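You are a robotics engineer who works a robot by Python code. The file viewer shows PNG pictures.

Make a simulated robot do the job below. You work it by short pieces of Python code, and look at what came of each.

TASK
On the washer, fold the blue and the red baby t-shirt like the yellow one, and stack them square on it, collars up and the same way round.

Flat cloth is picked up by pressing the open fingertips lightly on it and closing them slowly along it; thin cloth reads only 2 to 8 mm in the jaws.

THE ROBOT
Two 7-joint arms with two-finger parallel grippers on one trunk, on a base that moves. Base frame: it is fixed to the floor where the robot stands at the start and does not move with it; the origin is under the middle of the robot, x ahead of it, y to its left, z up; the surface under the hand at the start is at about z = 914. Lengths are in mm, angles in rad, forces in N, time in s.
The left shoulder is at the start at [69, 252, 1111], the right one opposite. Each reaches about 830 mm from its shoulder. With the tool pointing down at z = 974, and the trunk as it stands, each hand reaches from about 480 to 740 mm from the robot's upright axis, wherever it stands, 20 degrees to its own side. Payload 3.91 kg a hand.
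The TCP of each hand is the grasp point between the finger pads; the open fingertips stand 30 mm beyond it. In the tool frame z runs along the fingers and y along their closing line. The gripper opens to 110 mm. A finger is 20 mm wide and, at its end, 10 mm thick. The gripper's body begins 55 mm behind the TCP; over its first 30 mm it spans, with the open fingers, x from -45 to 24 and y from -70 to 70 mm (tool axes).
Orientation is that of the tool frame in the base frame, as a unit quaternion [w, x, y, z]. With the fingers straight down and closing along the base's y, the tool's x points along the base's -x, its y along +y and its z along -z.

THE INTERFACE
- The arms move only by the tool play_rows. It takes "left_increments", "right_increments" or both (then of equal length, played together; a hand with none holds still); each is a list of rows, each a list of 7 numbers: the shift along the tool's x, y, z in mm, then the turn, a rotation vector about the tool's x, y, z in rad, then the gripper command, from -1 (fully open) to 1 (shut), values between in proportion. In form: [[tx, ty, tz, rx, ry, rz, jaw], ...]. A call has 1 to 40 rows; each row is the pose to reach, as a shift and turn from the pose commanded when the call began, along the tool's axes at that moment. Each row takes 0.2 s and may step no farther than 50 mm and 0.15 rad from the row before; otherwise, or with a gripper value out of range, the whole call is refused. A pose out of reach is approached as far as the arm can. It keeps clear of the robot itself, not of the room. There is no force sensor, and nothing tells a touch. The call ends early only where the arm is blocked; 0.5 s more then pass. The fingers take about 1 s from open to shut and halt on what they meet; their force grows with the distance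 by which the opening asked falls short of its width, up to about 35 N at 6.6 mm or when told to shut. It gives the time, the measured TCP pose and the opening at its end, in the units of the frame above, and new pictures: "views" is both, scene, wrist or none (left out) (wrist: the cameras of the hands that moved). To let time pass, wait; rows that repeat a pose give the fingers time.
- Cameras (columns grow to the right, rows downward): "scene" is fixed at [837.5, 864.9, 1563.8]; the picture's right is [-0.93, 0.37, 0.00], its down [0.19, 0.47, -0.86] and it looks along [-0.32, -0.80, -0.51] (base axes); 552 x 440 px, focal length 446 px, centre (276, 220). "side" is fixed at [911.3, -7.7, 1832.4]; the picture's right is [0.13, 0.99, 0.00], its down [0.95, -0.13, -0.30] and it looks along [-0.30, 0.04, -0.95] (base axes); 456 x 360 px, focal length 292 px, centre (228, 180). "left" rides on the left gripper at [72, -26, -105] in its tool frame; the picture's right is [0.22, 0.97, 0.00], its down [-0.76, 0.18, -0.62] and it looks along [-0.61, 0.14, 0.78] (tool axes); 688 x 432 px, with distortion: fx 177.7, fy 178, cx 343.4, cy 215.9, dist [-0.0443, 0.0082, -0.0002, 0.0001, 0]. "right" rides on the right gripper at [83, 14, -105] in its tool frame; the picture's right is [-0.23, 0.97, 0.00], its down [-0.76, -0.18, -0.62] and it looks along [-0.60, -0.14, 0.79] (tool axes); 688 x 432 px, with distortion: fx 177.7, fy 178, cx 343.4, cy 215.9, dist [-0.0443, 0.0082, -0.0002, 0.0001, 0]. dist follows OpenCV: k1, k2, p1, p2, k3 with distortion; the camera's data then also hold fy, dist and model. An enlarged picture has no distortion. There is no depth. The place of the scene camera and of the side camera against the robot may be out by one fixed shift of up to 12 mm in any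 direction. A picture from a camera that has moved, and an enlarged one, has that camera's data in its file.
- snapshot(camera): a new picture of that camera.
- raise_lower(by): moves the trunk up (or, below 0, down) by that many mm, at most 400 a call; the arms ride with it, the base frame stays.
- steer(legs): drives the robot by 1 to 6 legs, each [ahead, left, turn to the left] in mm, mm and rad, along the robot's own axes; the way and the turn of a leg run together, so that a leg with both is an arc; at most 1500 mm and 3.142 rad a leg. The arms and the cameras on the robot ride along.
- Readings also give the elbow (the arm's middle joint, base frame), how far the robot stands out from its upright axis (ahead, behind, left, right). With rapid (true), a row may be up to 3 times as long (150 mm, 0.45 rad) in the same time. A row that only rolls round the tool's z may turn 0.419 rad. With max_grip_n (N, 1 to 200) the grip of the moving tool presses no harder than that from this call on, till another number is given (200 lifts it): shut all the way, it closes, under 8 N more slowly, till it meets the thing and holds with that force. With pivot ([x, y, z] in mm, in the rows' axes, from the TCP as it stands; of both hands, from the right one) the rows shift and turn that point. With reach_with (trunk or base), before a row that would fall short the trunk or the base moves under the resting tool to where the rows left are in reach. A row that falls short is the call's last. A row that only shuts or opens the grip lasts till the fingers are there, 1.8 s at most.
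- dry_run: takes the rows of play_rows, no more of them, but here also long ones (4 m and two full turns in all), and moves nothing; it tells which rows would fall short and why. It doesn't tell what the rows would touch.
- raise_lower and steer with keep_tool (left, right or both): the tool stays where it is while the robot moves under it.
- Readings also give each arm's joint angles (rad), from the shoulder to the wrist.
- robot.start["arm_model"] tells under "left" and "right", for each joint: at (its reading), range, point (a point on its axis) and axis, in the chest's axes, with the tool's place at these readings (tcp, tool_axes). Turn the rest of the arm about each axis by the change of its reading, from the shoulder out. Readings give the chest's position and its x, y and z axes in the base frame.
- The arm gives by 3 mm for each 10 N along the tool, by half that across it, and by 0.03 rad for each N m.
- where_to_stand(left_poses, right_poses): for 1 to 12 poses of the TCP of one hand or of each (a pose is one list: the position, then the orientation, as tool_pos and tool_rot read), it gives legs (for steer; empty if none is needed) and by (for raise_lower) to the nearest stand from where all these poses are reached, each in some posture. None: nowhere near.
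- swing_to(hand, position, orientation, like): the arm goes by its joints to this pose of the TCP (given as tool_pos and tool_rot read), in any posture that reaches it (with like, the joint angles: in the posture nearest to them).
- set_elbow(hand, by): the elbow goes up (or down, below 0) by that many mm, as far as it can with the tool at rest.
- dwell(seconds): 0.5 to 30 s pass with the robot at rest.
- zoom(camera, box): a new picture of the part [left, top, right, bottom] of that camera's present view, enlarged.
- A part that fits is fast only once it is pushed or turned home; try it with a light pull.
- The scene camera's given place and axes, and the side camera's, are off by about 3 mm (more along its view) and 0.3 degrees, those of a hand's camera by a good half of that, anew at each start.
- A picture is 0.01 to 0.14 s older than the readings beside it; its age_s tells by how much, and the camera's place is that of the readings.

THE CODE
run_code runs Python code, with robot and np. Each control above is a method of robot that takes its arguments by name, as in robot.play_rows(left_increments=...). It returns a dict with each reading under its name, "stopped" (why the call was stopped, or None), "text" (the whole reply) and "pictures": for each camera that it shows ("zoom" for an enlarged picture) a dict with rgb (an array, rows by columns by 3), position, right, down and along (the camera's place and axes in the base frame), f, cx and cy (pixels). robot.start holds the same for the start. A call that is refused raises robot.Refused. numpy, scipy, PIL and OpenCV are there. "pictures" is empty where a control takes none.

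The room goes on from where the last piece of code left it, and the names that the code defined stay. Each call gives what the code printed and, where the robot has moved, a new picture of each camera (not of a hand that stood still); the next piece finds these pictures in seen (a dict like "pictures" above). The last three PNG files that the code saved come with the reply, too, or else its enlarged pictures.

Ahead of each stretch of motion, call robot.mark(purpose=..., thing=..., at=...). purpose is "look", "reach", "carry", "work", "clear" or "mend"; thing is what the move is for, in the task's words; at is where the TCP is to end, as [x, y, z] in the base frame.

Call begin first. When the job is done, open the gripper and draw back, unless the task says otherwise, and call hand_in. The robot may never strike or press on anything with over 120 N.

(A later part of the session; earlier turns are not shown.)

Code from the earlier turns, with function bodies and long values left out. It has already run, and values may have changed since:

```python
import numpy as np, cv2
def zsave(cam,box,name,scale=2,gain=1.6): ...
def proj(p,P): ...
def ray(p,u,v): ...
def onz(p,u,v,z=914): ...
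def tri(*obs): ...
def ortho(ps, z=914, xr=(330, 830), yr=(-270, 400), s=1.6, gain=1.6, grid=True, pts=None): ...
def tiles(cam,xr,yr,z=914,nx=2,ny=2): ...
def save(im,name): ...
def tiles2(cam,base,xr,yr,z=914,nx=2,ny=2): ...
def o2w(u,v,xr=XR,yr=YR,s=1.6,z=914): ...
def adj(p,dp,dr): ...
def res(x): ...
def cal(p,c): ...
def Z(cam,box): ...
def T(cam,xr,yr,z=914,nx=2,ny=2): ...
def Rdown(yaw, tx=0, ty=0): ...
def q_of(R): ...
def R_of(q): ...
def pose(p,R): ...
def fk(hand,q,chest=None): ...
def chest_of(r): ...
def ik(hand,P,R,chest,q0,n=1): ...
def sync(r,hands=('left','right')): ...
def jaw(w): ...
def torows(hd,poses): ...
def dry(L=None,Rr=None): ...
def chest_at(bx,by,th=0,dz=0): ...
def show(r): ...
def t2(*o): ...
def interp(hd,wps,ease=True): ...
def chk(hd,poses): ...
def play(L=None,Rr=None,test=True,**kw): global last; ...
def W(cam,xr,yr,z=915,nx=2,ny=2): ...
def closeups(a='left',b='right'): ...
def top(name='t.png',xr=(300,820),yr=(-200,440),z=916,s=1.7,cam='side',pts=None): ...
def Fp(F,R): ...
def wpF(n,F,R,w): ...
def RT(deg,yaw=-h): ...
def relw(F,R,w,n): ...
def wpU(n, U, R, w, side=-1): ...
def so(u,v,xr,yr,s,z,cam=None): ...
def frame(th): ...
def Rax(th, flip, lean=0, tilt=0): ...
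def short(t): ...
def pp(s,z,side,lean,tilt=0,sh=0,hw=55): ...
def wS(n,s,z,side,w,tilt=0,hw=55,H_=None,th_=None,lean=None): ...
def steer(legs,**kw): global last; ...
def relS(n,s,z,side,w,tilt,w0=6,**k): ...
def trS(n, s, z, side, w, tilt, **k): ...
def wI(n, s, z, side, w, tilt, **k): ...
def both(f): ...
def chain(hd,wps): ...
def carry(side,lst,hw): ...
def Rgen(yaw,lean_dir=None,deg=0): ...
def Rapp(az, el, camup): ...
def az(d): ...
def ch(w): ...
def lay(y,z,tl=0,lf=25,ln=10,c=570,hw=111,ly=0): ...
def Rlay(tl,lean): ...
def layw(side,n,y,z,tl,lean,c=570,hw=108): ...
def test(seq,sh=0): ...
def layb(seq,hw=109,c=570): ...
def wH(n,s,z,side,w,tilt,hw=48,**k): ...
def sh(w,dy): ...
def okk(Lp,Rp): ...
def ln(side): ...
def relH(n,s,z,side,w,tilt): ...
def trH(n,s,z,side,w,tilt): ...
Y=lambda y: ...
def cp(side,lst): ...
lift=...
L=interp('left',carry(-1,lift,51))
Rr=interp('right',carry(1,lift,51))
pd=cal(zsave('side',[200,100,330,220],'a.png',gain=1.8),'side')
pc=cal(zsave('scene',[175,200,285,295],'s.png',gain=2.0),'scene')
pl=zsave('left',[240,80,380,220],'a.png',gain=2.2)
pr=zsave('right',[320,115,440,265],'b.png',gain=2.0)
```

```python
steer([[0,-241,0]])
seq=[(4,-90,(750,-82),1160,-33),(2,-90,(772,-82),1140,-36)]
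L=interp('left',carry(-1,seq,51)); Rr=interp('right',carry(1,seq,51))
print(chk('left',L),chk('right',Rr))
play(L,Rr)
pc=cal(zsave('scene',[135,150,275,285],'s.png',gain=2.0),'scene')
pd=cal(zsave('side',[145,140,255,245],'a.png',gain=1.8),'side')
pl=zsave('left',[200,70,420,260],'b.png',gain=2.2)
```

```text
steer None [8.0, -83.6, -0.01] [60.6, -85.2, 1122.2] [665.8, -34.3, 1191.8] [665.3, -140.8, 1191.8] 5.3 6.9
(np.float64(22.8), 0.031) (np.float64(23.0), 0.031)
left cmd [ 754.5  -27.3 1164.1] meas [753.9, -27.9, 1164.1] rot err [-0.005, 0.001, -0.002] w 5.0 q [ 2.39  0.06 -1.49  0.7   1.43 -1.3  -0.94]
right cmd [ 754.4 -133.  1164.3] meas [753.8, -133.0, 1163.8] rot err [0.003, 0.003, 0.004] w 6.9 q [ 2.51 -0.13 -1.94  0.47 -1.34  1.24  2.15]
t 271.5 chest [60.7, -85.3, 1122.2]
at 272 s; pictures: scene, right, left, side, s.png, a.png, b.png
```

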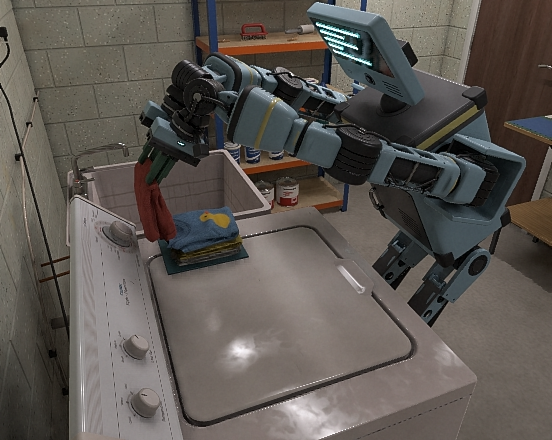

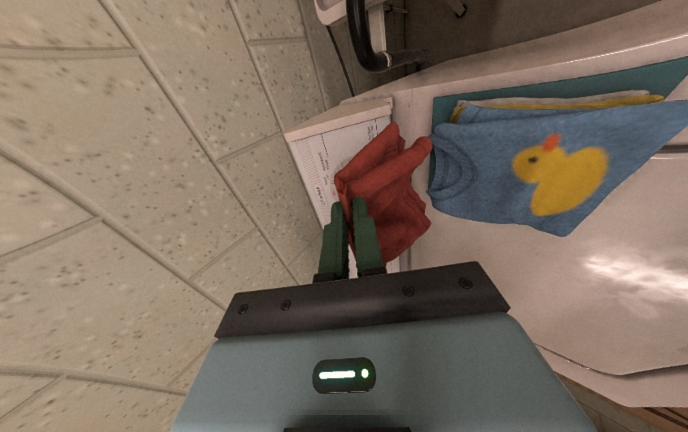

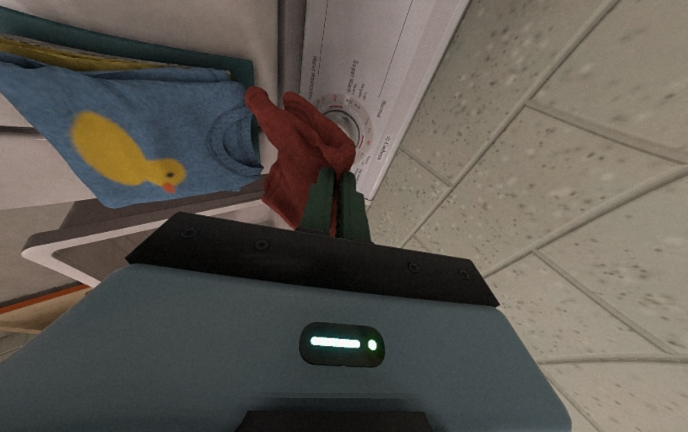

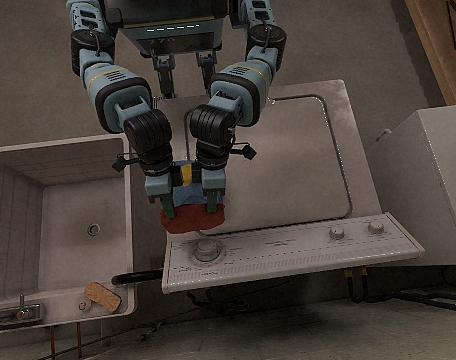

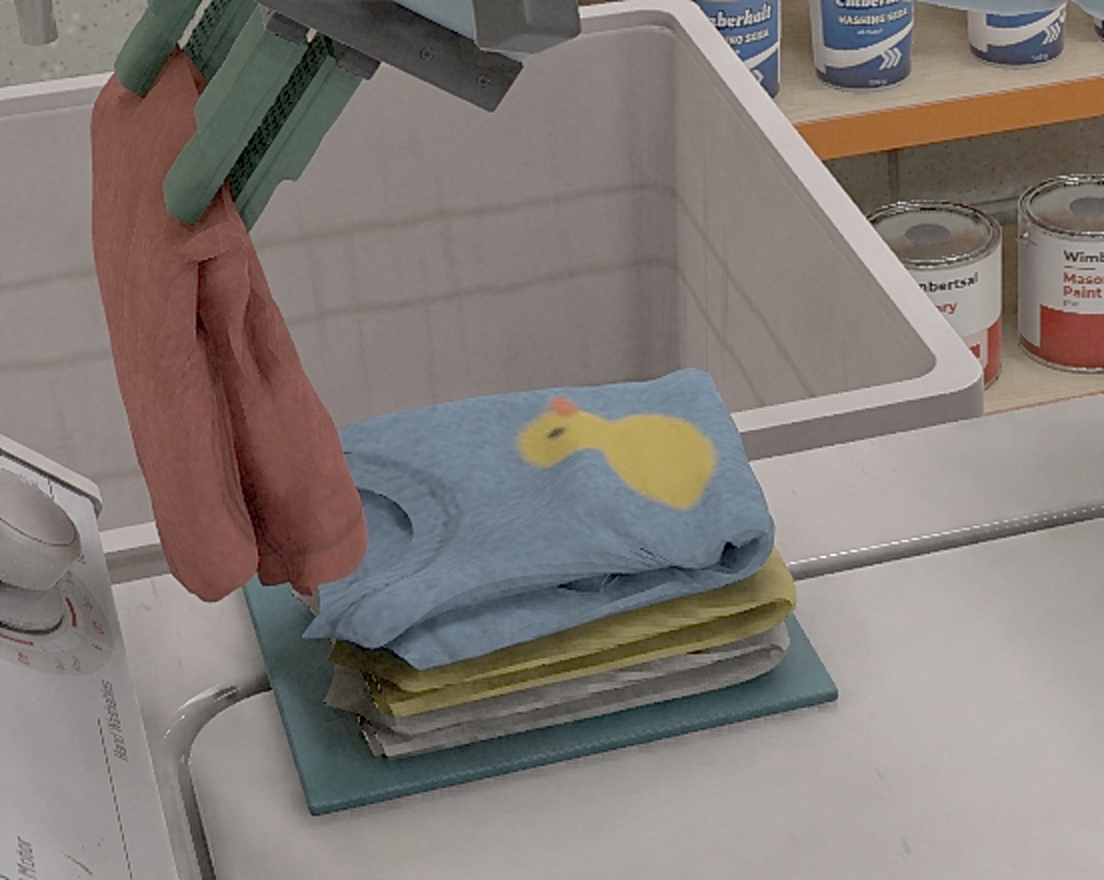

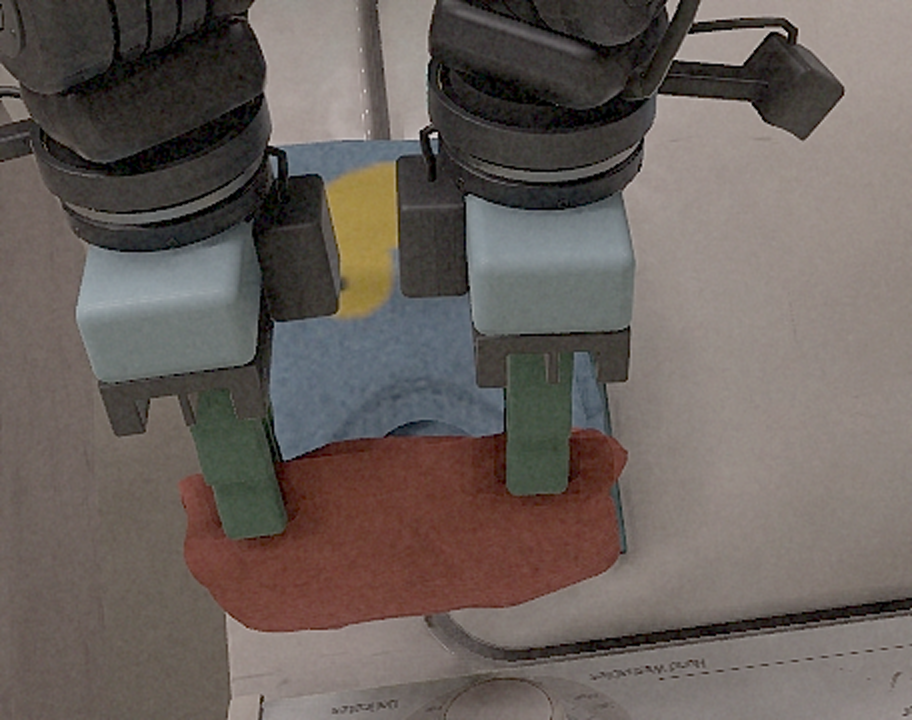

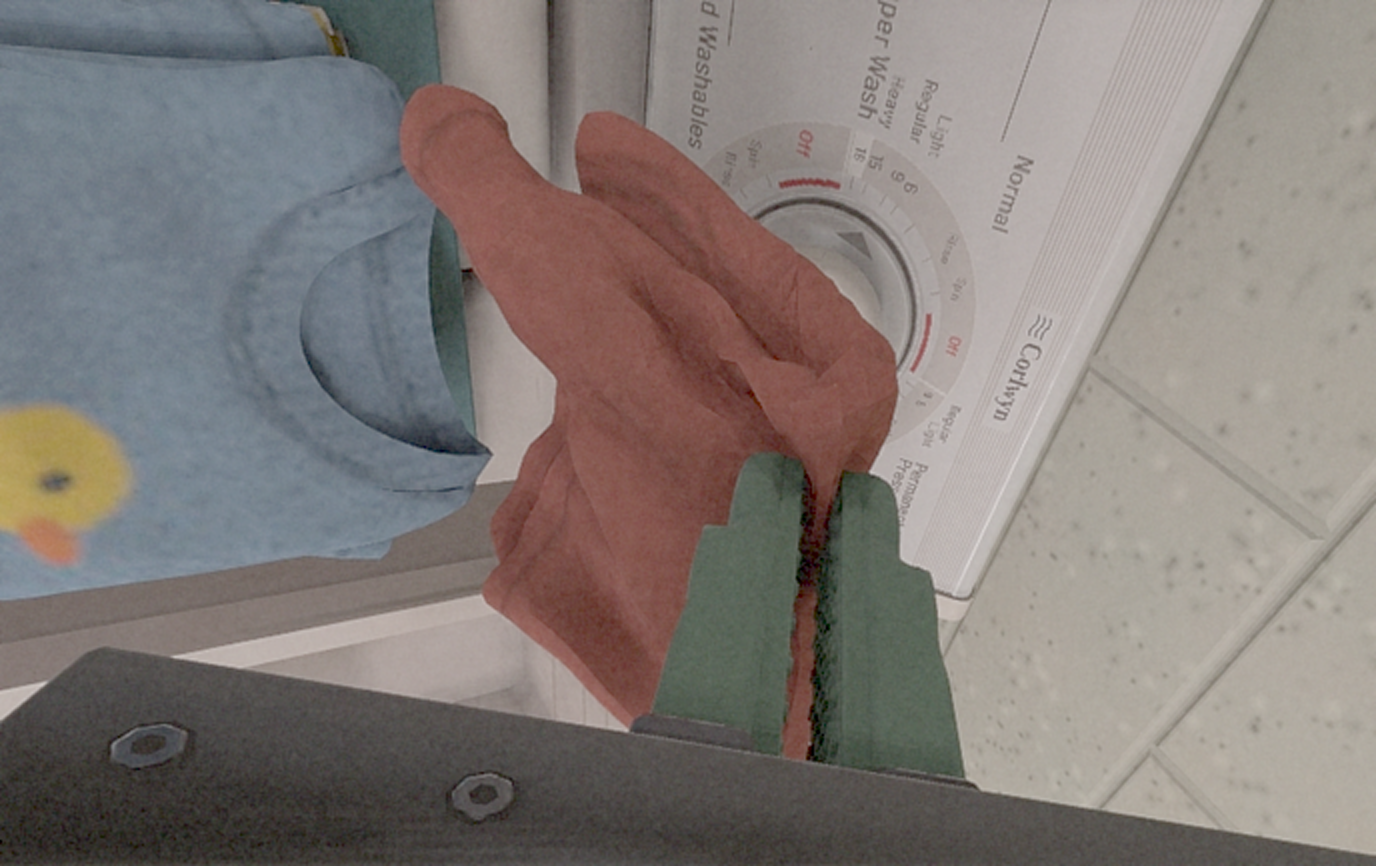

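```python
pr=zsave('right',[320,105,480,265],'a.png',gain=2.0)
print('shoulder +y',t2((pc,215,598),(pl,600,113)))
print('hem +y',t2((pc,345,572),(pl,440,86)))
print('blue tip -y by left cam at z971',onz(pl,491/2,455/2,971.5),'eye',onz(pl,54/2,481/2,988.8))
# side picture: the held fold's ends at their height
for n,uv in [('+y corner',(627,455)),('-y corner',(181,490)),('left finger',(538,493)),('right finger',(255,537))]:
    print(n,onz(pd,uv[0]/2,uv[1]/2,1142).round(1))
```

```text
shoulder +y (array([ 783.4,   -5.3, 1012.1]), [2.8, 2.8])
hem +y (array([ 742.5,   -0.8, 1016.9]), [0.3, 0.3])
blue tip -y by left cam at z971 [ 757.76 -125.63  971.5 ] eye [ 644.57 -104.95  988.8 ]
+y corner [ 768.2   -2.2 1142. ]
-y corner [ 759.9 -157.8 1142. ]
left finger [ 777.4  -34.7 1142. ]
right finger [ 779.7 -133.4 1142. ]
at 273 s; pictures: a.png
```

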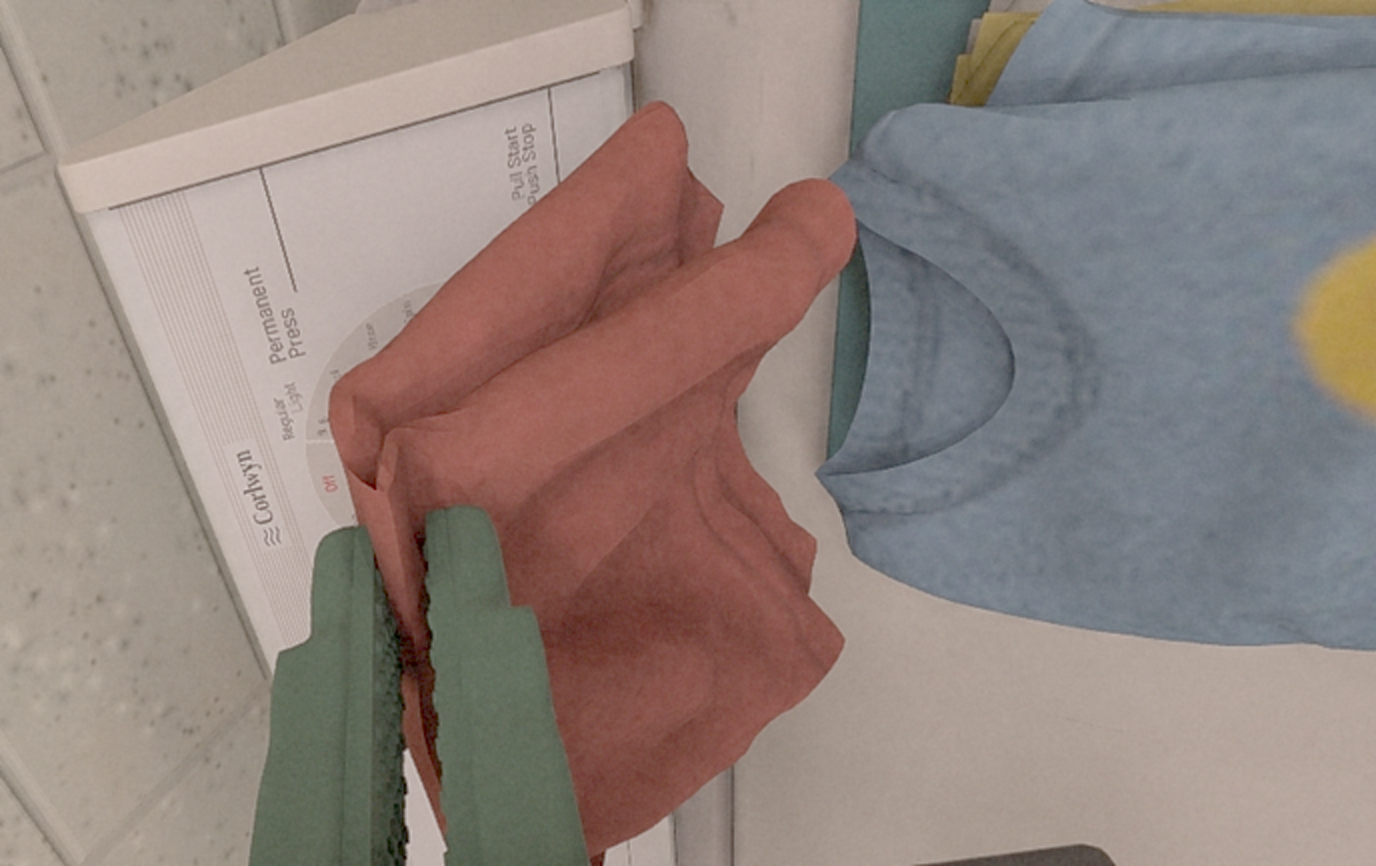

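```python
seq=[(2,-90,(777,-85),1120,-38),(2,-90,(768,-86),1102,-36),(2,-90,(748,-86),1094,-32),(3,-90,(715,-86),1089,-27)]
L=interp('left',carry(-1,seq,51)); Rr=interp('right',carry(1,seq,51))
play(L,Rr)
pc=cal(zsave('scene',[135,165,265,285],'s.png',gain=2.0),'scene')
pr=zsave('right',[290,90,500,270],'a.png',gain=2.0)
pl=zsave('left',[200,50,420,240],'b.png',gain=2.2)
```

```text
left cmd [ 701.5  -31.3 1115.5] meas [701.4, -31.9, 1115.5] rot err [0.004, 0.001, 0.003] w 5.0 q [ 2.36  0.19 -1.52  1.02  1.48 -1.4  -0.74]
right cmd [ 701.4 -137.  1115.7] meas [701.5, -137.2, 1116.0] rot err [0.003, -0.003, -0.001] w 6.9 q [ 2.55  0.06 -1.95  0.92 -1.32  1.27  2.38]
t 275.3 chest [60.6, -85.3, 1122.1]
at 275 s; pictures: scene, right, left, side, s.png, a.png, b.png
```

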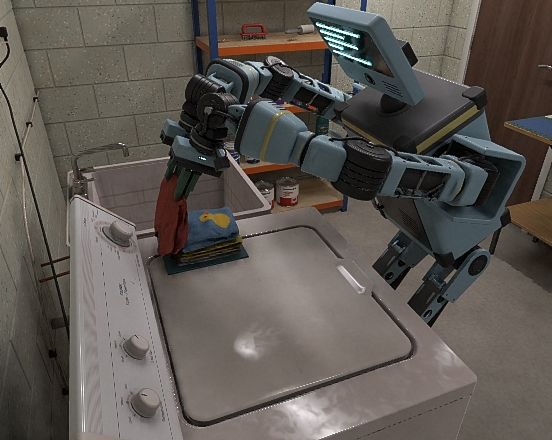

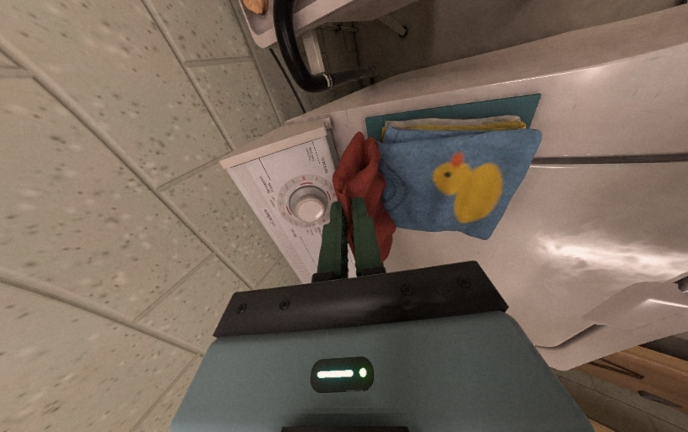

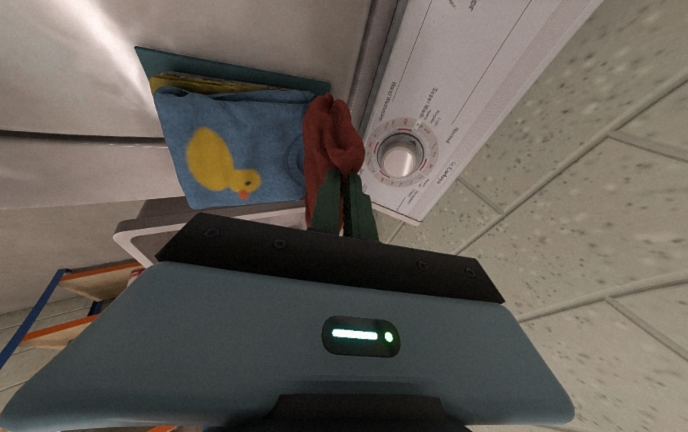

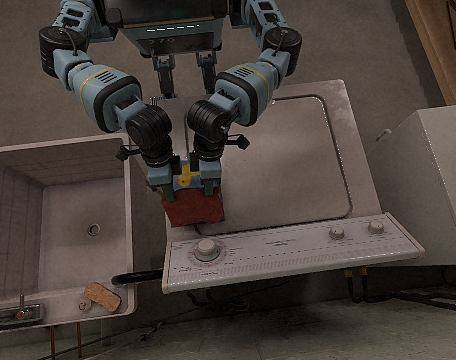

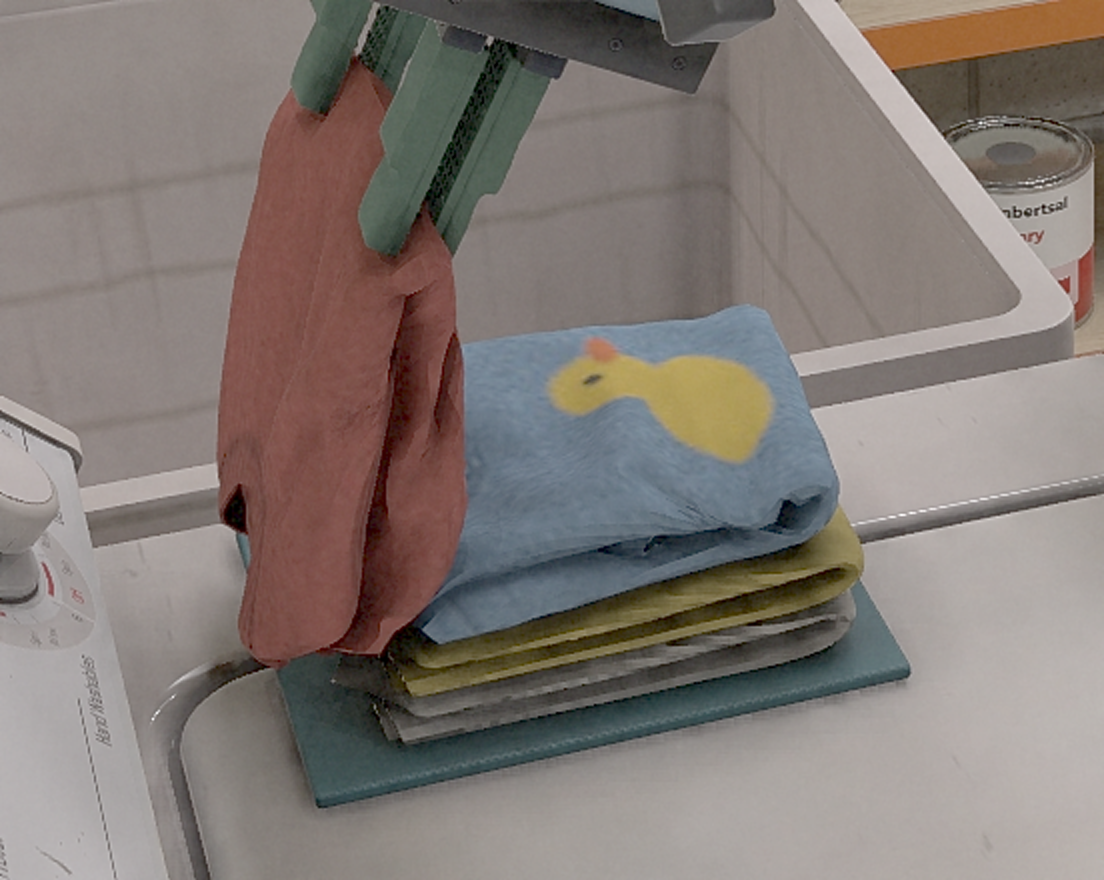

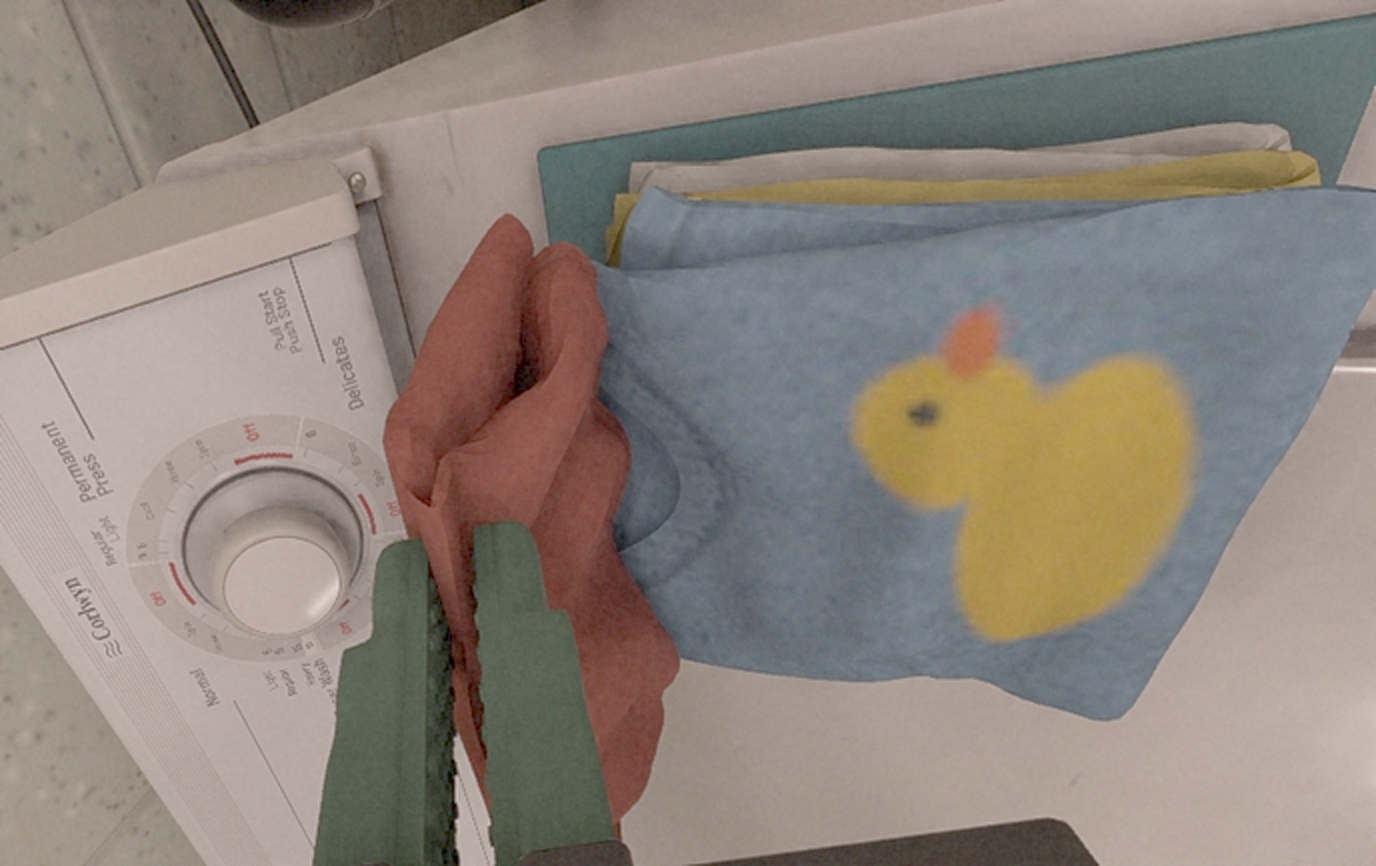

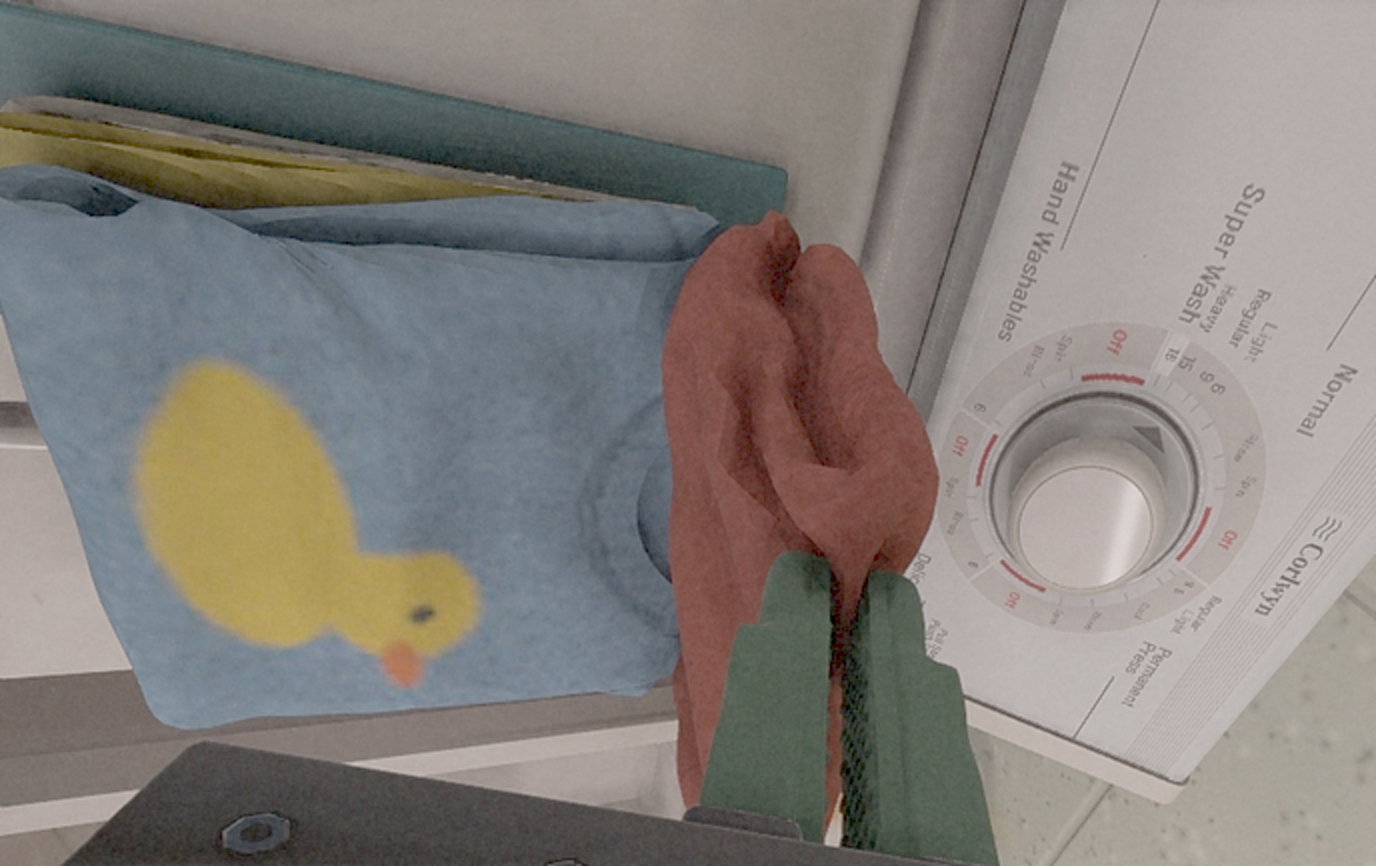

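```python
seq=[(2,-90,(690,-86),1081,-25),(2,-90,(657,-86),1060,-25),(2,-90,(630,-86),1034,-27),(3,-90,(611,-86),1008,-30)]
L=interp('left',carry(-1,seq,51)); Rr=interp('right',carry(1,seq,51))
play(L,Rr)
pc=cal(zsave('scene',[140,175,270,285],'s.png',gain=2.0),'scene')
pd=cal(zsave('side',[150,145,250,240],'a.png',gain=1.8),'side')
top('t.png',xr=(520,800),yr=(-220,40),z=990,s=3.4)
```

```text
left cmd [ 596.1  -31.3 1033.8] meas [595.6, -31.2, 1033.8] rot err [0.004, 0.004, -0.0] w 5.0 q [ 2.3   0.44 -1.6   1.72  1.31 -1.35 -0.27]
right cmd [ 596. -137. 1034.] meas [595.1, -136.6, 1034.2] rot err [-0.001, 0.003, 0.003] w 6.9 q [ 2.65  0.26 -2.06  1.66 -1.55  1.09  2.94]
t 277.6 chest [60.5, -85.0, 1122.3]
at 278 s; pictures: scene, right, left, side, s.png, a.png, t.png
```

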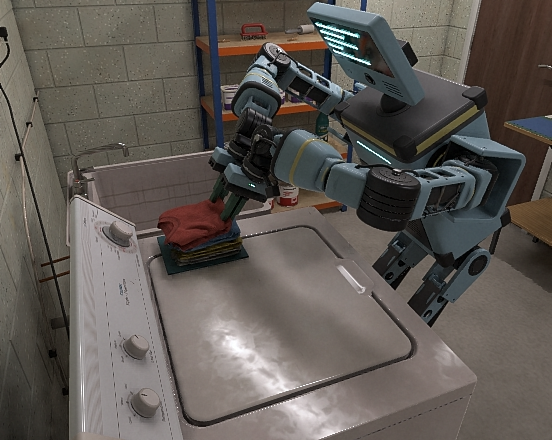

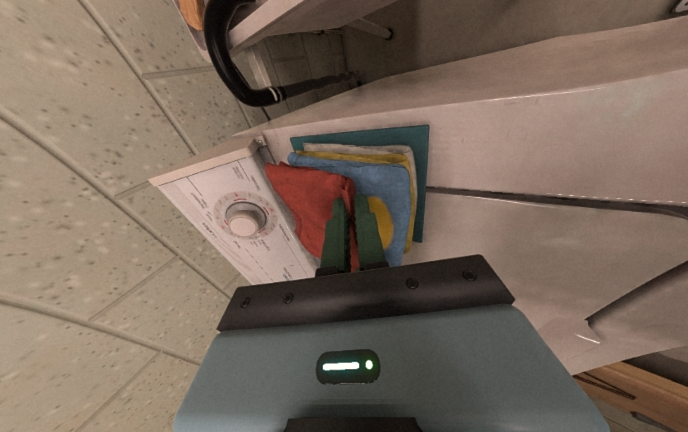

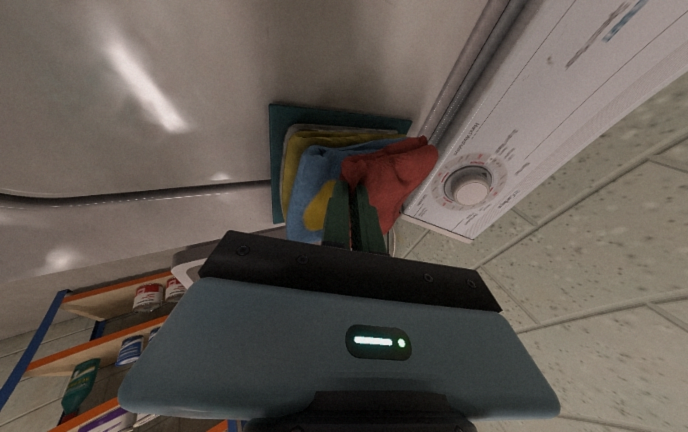

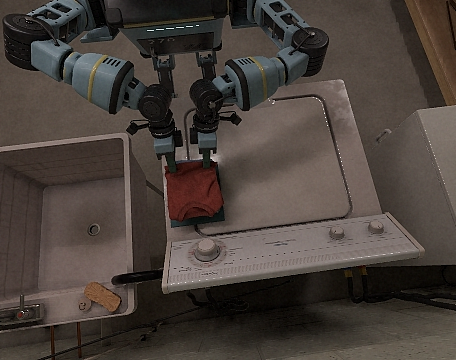

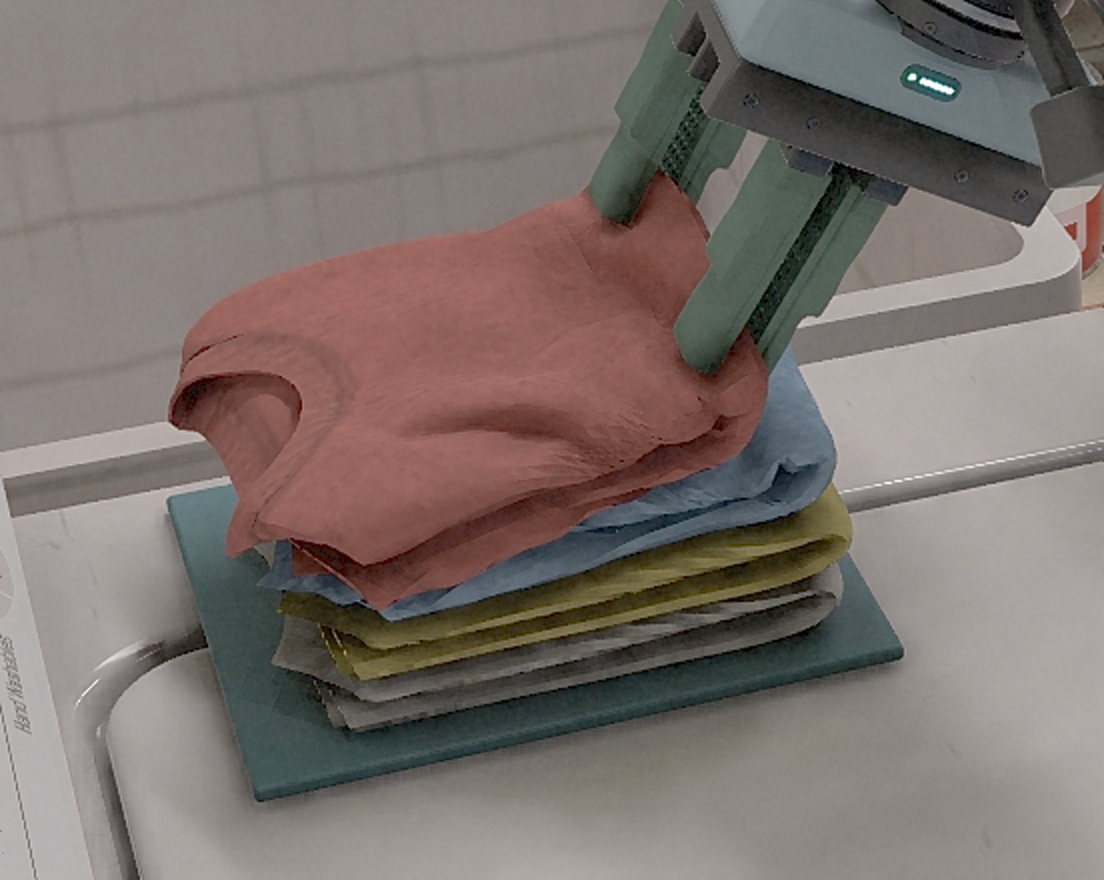

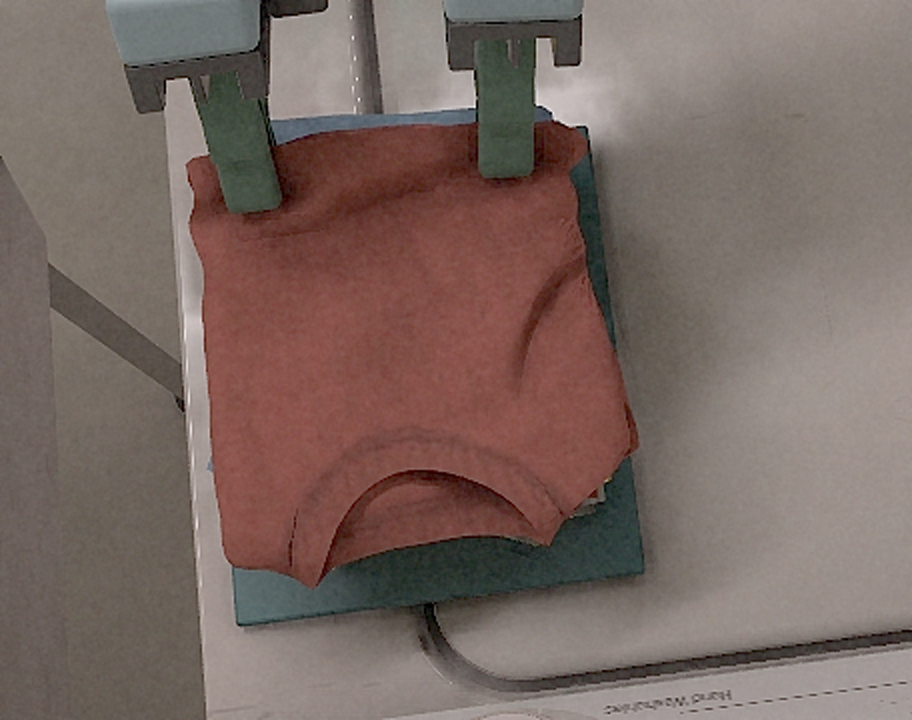

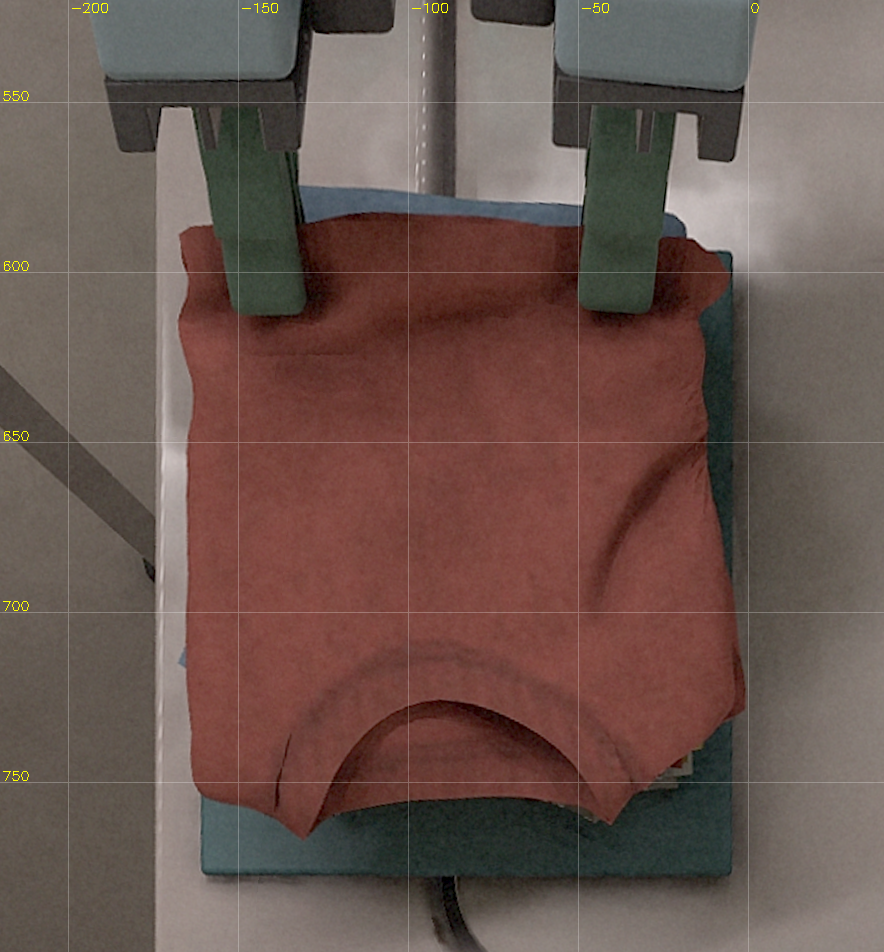

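```python
seq=[(4,-90,(600,-86.5),1001,-28)]
L=interp('left',carry(-1,seq,51)); Rr=interp('right',carry(1,seq,51))
print(dry(L,Rr)['text'])
play(L,Rr)
pc=cal(zsave('scene',[140,175,270,285],'s.png',gain=2.0),'scene')
pd=cal(zsave('side',[150,145,250,240],'a.png',gain=1.8),'side')
top('t.png',xr=(520,800),yr=(-220,40),z=990,s=3.4)
```

```text
every row is in reach
left cmd [ 586.   -31.8 1027.3] meas [586.1, -32.3, 1027.3] rot err [0.003, -0.005, 0.002] w 5.0 q [ 2.29  0.44 -1.6   1.74  1.32 -1.36 -0.25]
right cmd [ 585.9 -137.5 1027.5] meas [585.9, -137.2, 1028.5] rot err [0.003, 0.001, 0.007] w 6.9 q [ 2.65  0.26 -2.05  1.67 -1.53  1.09  2.94]
t 278.7 chest [60.6, -85.1, 1122.3]
at 279 s; pictures: scene, right, left, side, s.png, a.png, t.png
```

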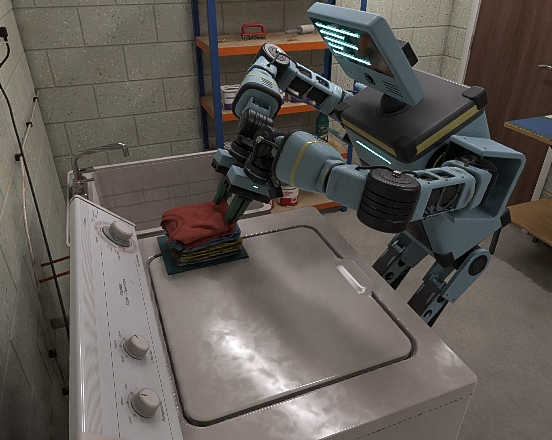

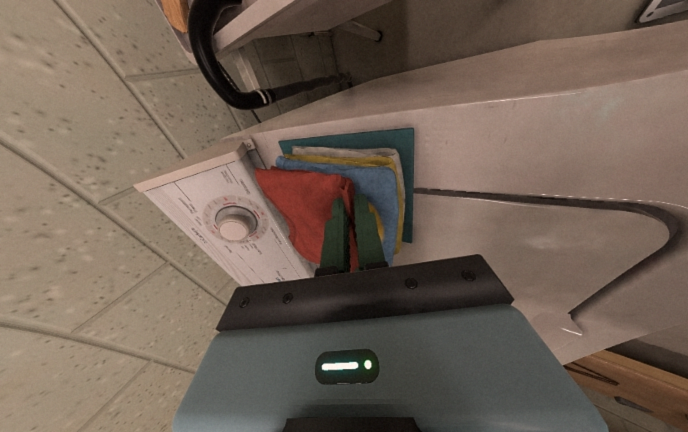

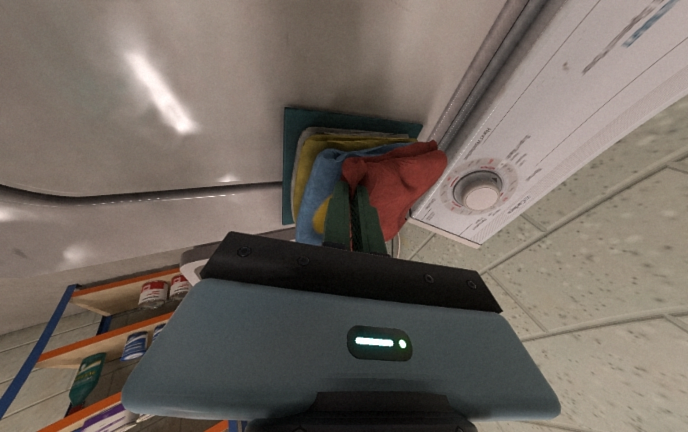

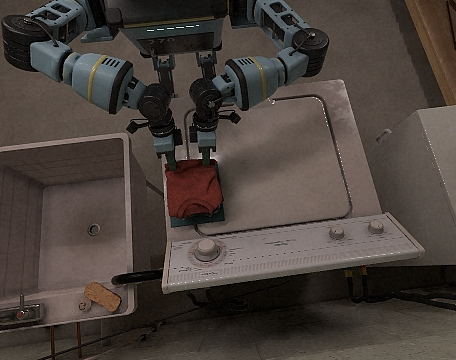

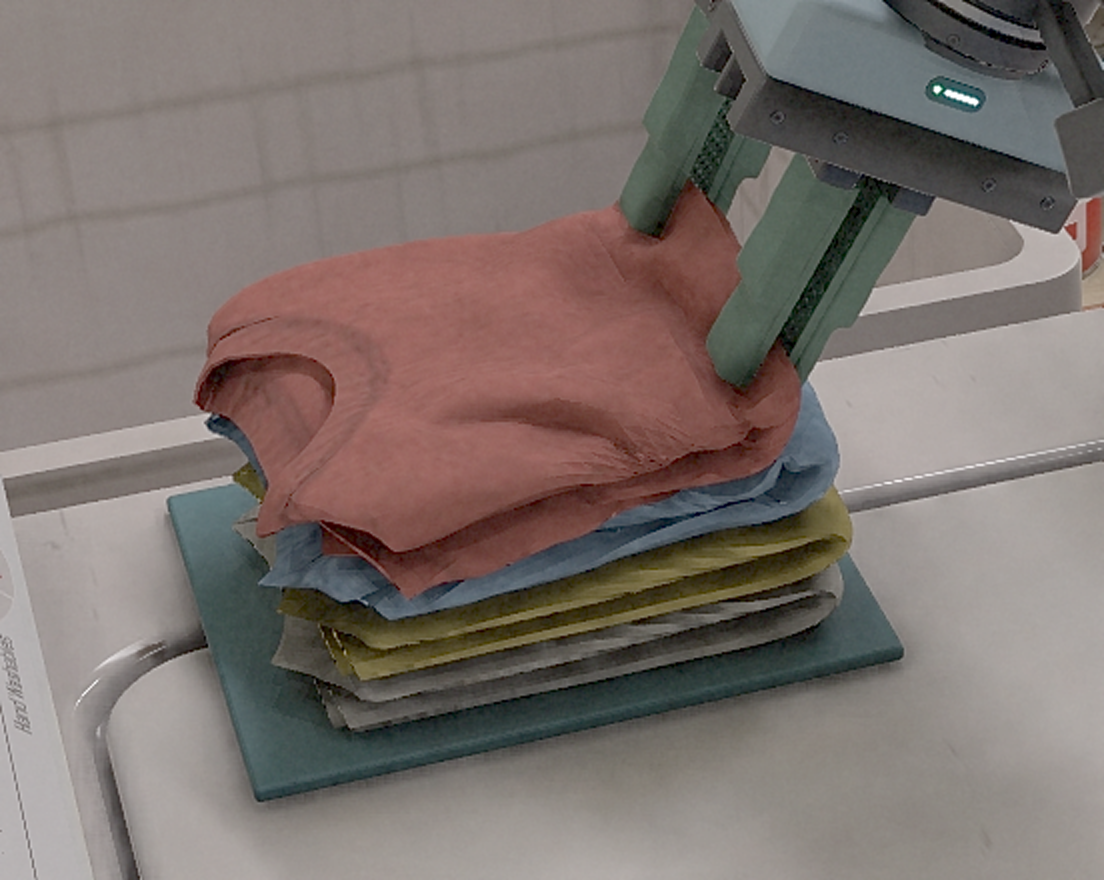

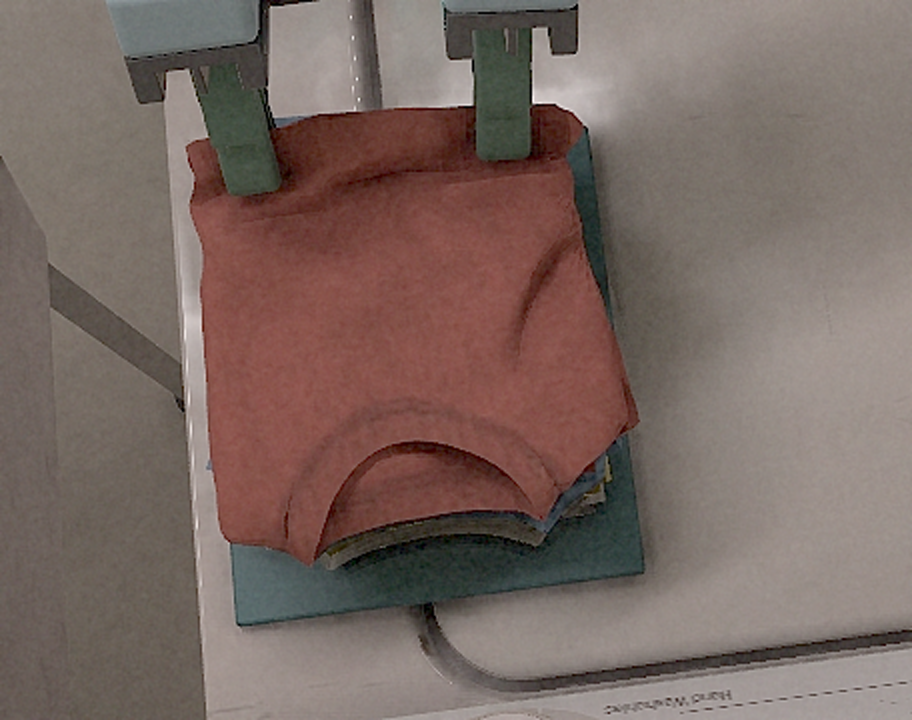

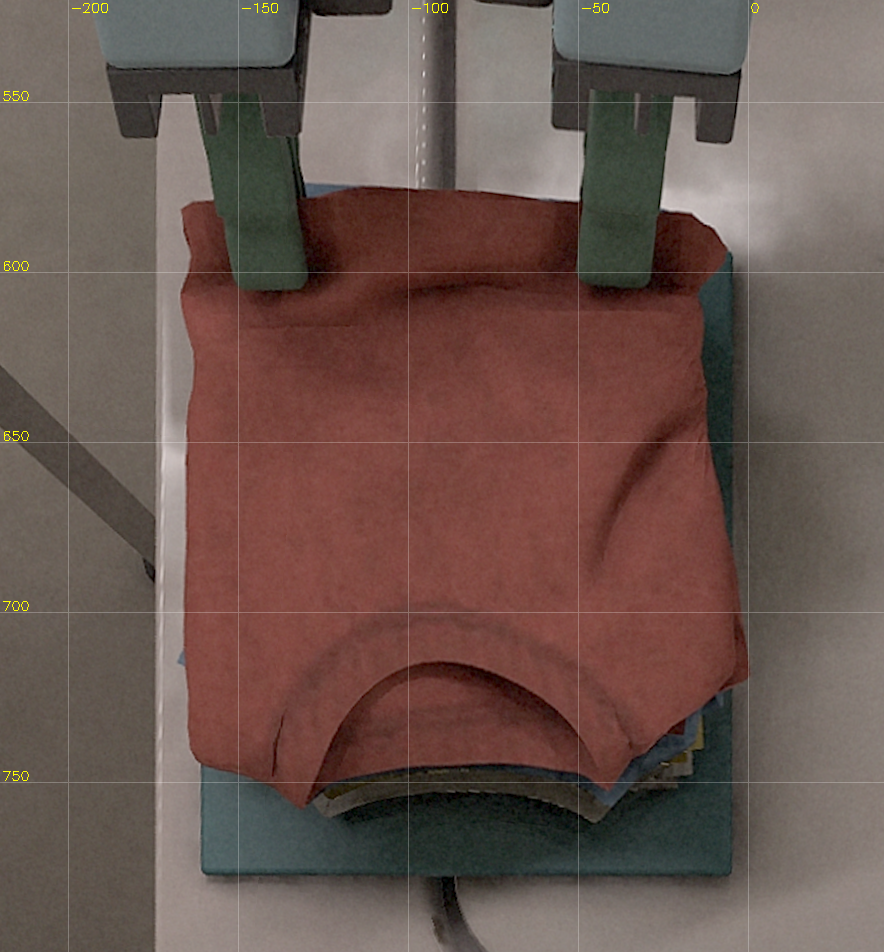

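```python
robot.mark(purpose="clear",thing="stack of folded baby t-shirts",at=[470,-86,1120])
def wc(n,side,x,z,w,tl,hw=51,t=-90): return wS(n,0,z,side,w,tilt=tl,hw=hw,H_=np.array([x,-86.5,0.]),th_=np.radians(t))
def out(side): return [wc(4,side,591,1002,32,-28),wc(2,side,578,1022,38,-27,53),wc(2,side,556,1052,46,-24,62)]
L=interp('left',out(-1)+[(5,(490,60,1125),Rgen(-70,(-1,0),12),70)])
Rr=interp('right',out(1)+[(5,(490,-232,1125),Rgen(-245,(-1,0),12),70)])
print(chk('left',L),chk('right',Rr))
play(L,Rr)
pc=cal(zsave('scene',[145,180,265,280],'s.png',gain=2.0),'scene')
pd=cal(zsave('side',[150,145,250,240],'a.png',gain=1.8),'side')
top('t.png',xr=(520,800),yr=(-220,40),z=995,s=3.4)
```

```text
(np.float64(28.2), 0.087) (np.float64(28.8), 0.097)
left cmd [ 490.   60. 1125.] meas [489.7, 60.0, 1125.1] rot err [-0.004, -0.0, -0.005] w 70.3 q [ 2.51  0.64 -1.49  1.85  1.8  -1.72  0.02]
right cmd [ 490. -232. 1125.] meas [489.5, -231.7, 1125.6] rot err [0.007, 0.001, -0.0] w 70.0 q [ 2.67  0.61 -1.7   1.83 -1.24  1.57  2.33]
t 282.0 chest [60.6, -85.1, 1121.7]
at 282 s; pictures: scene, right, left, side, s.png, a.png, t.png
```

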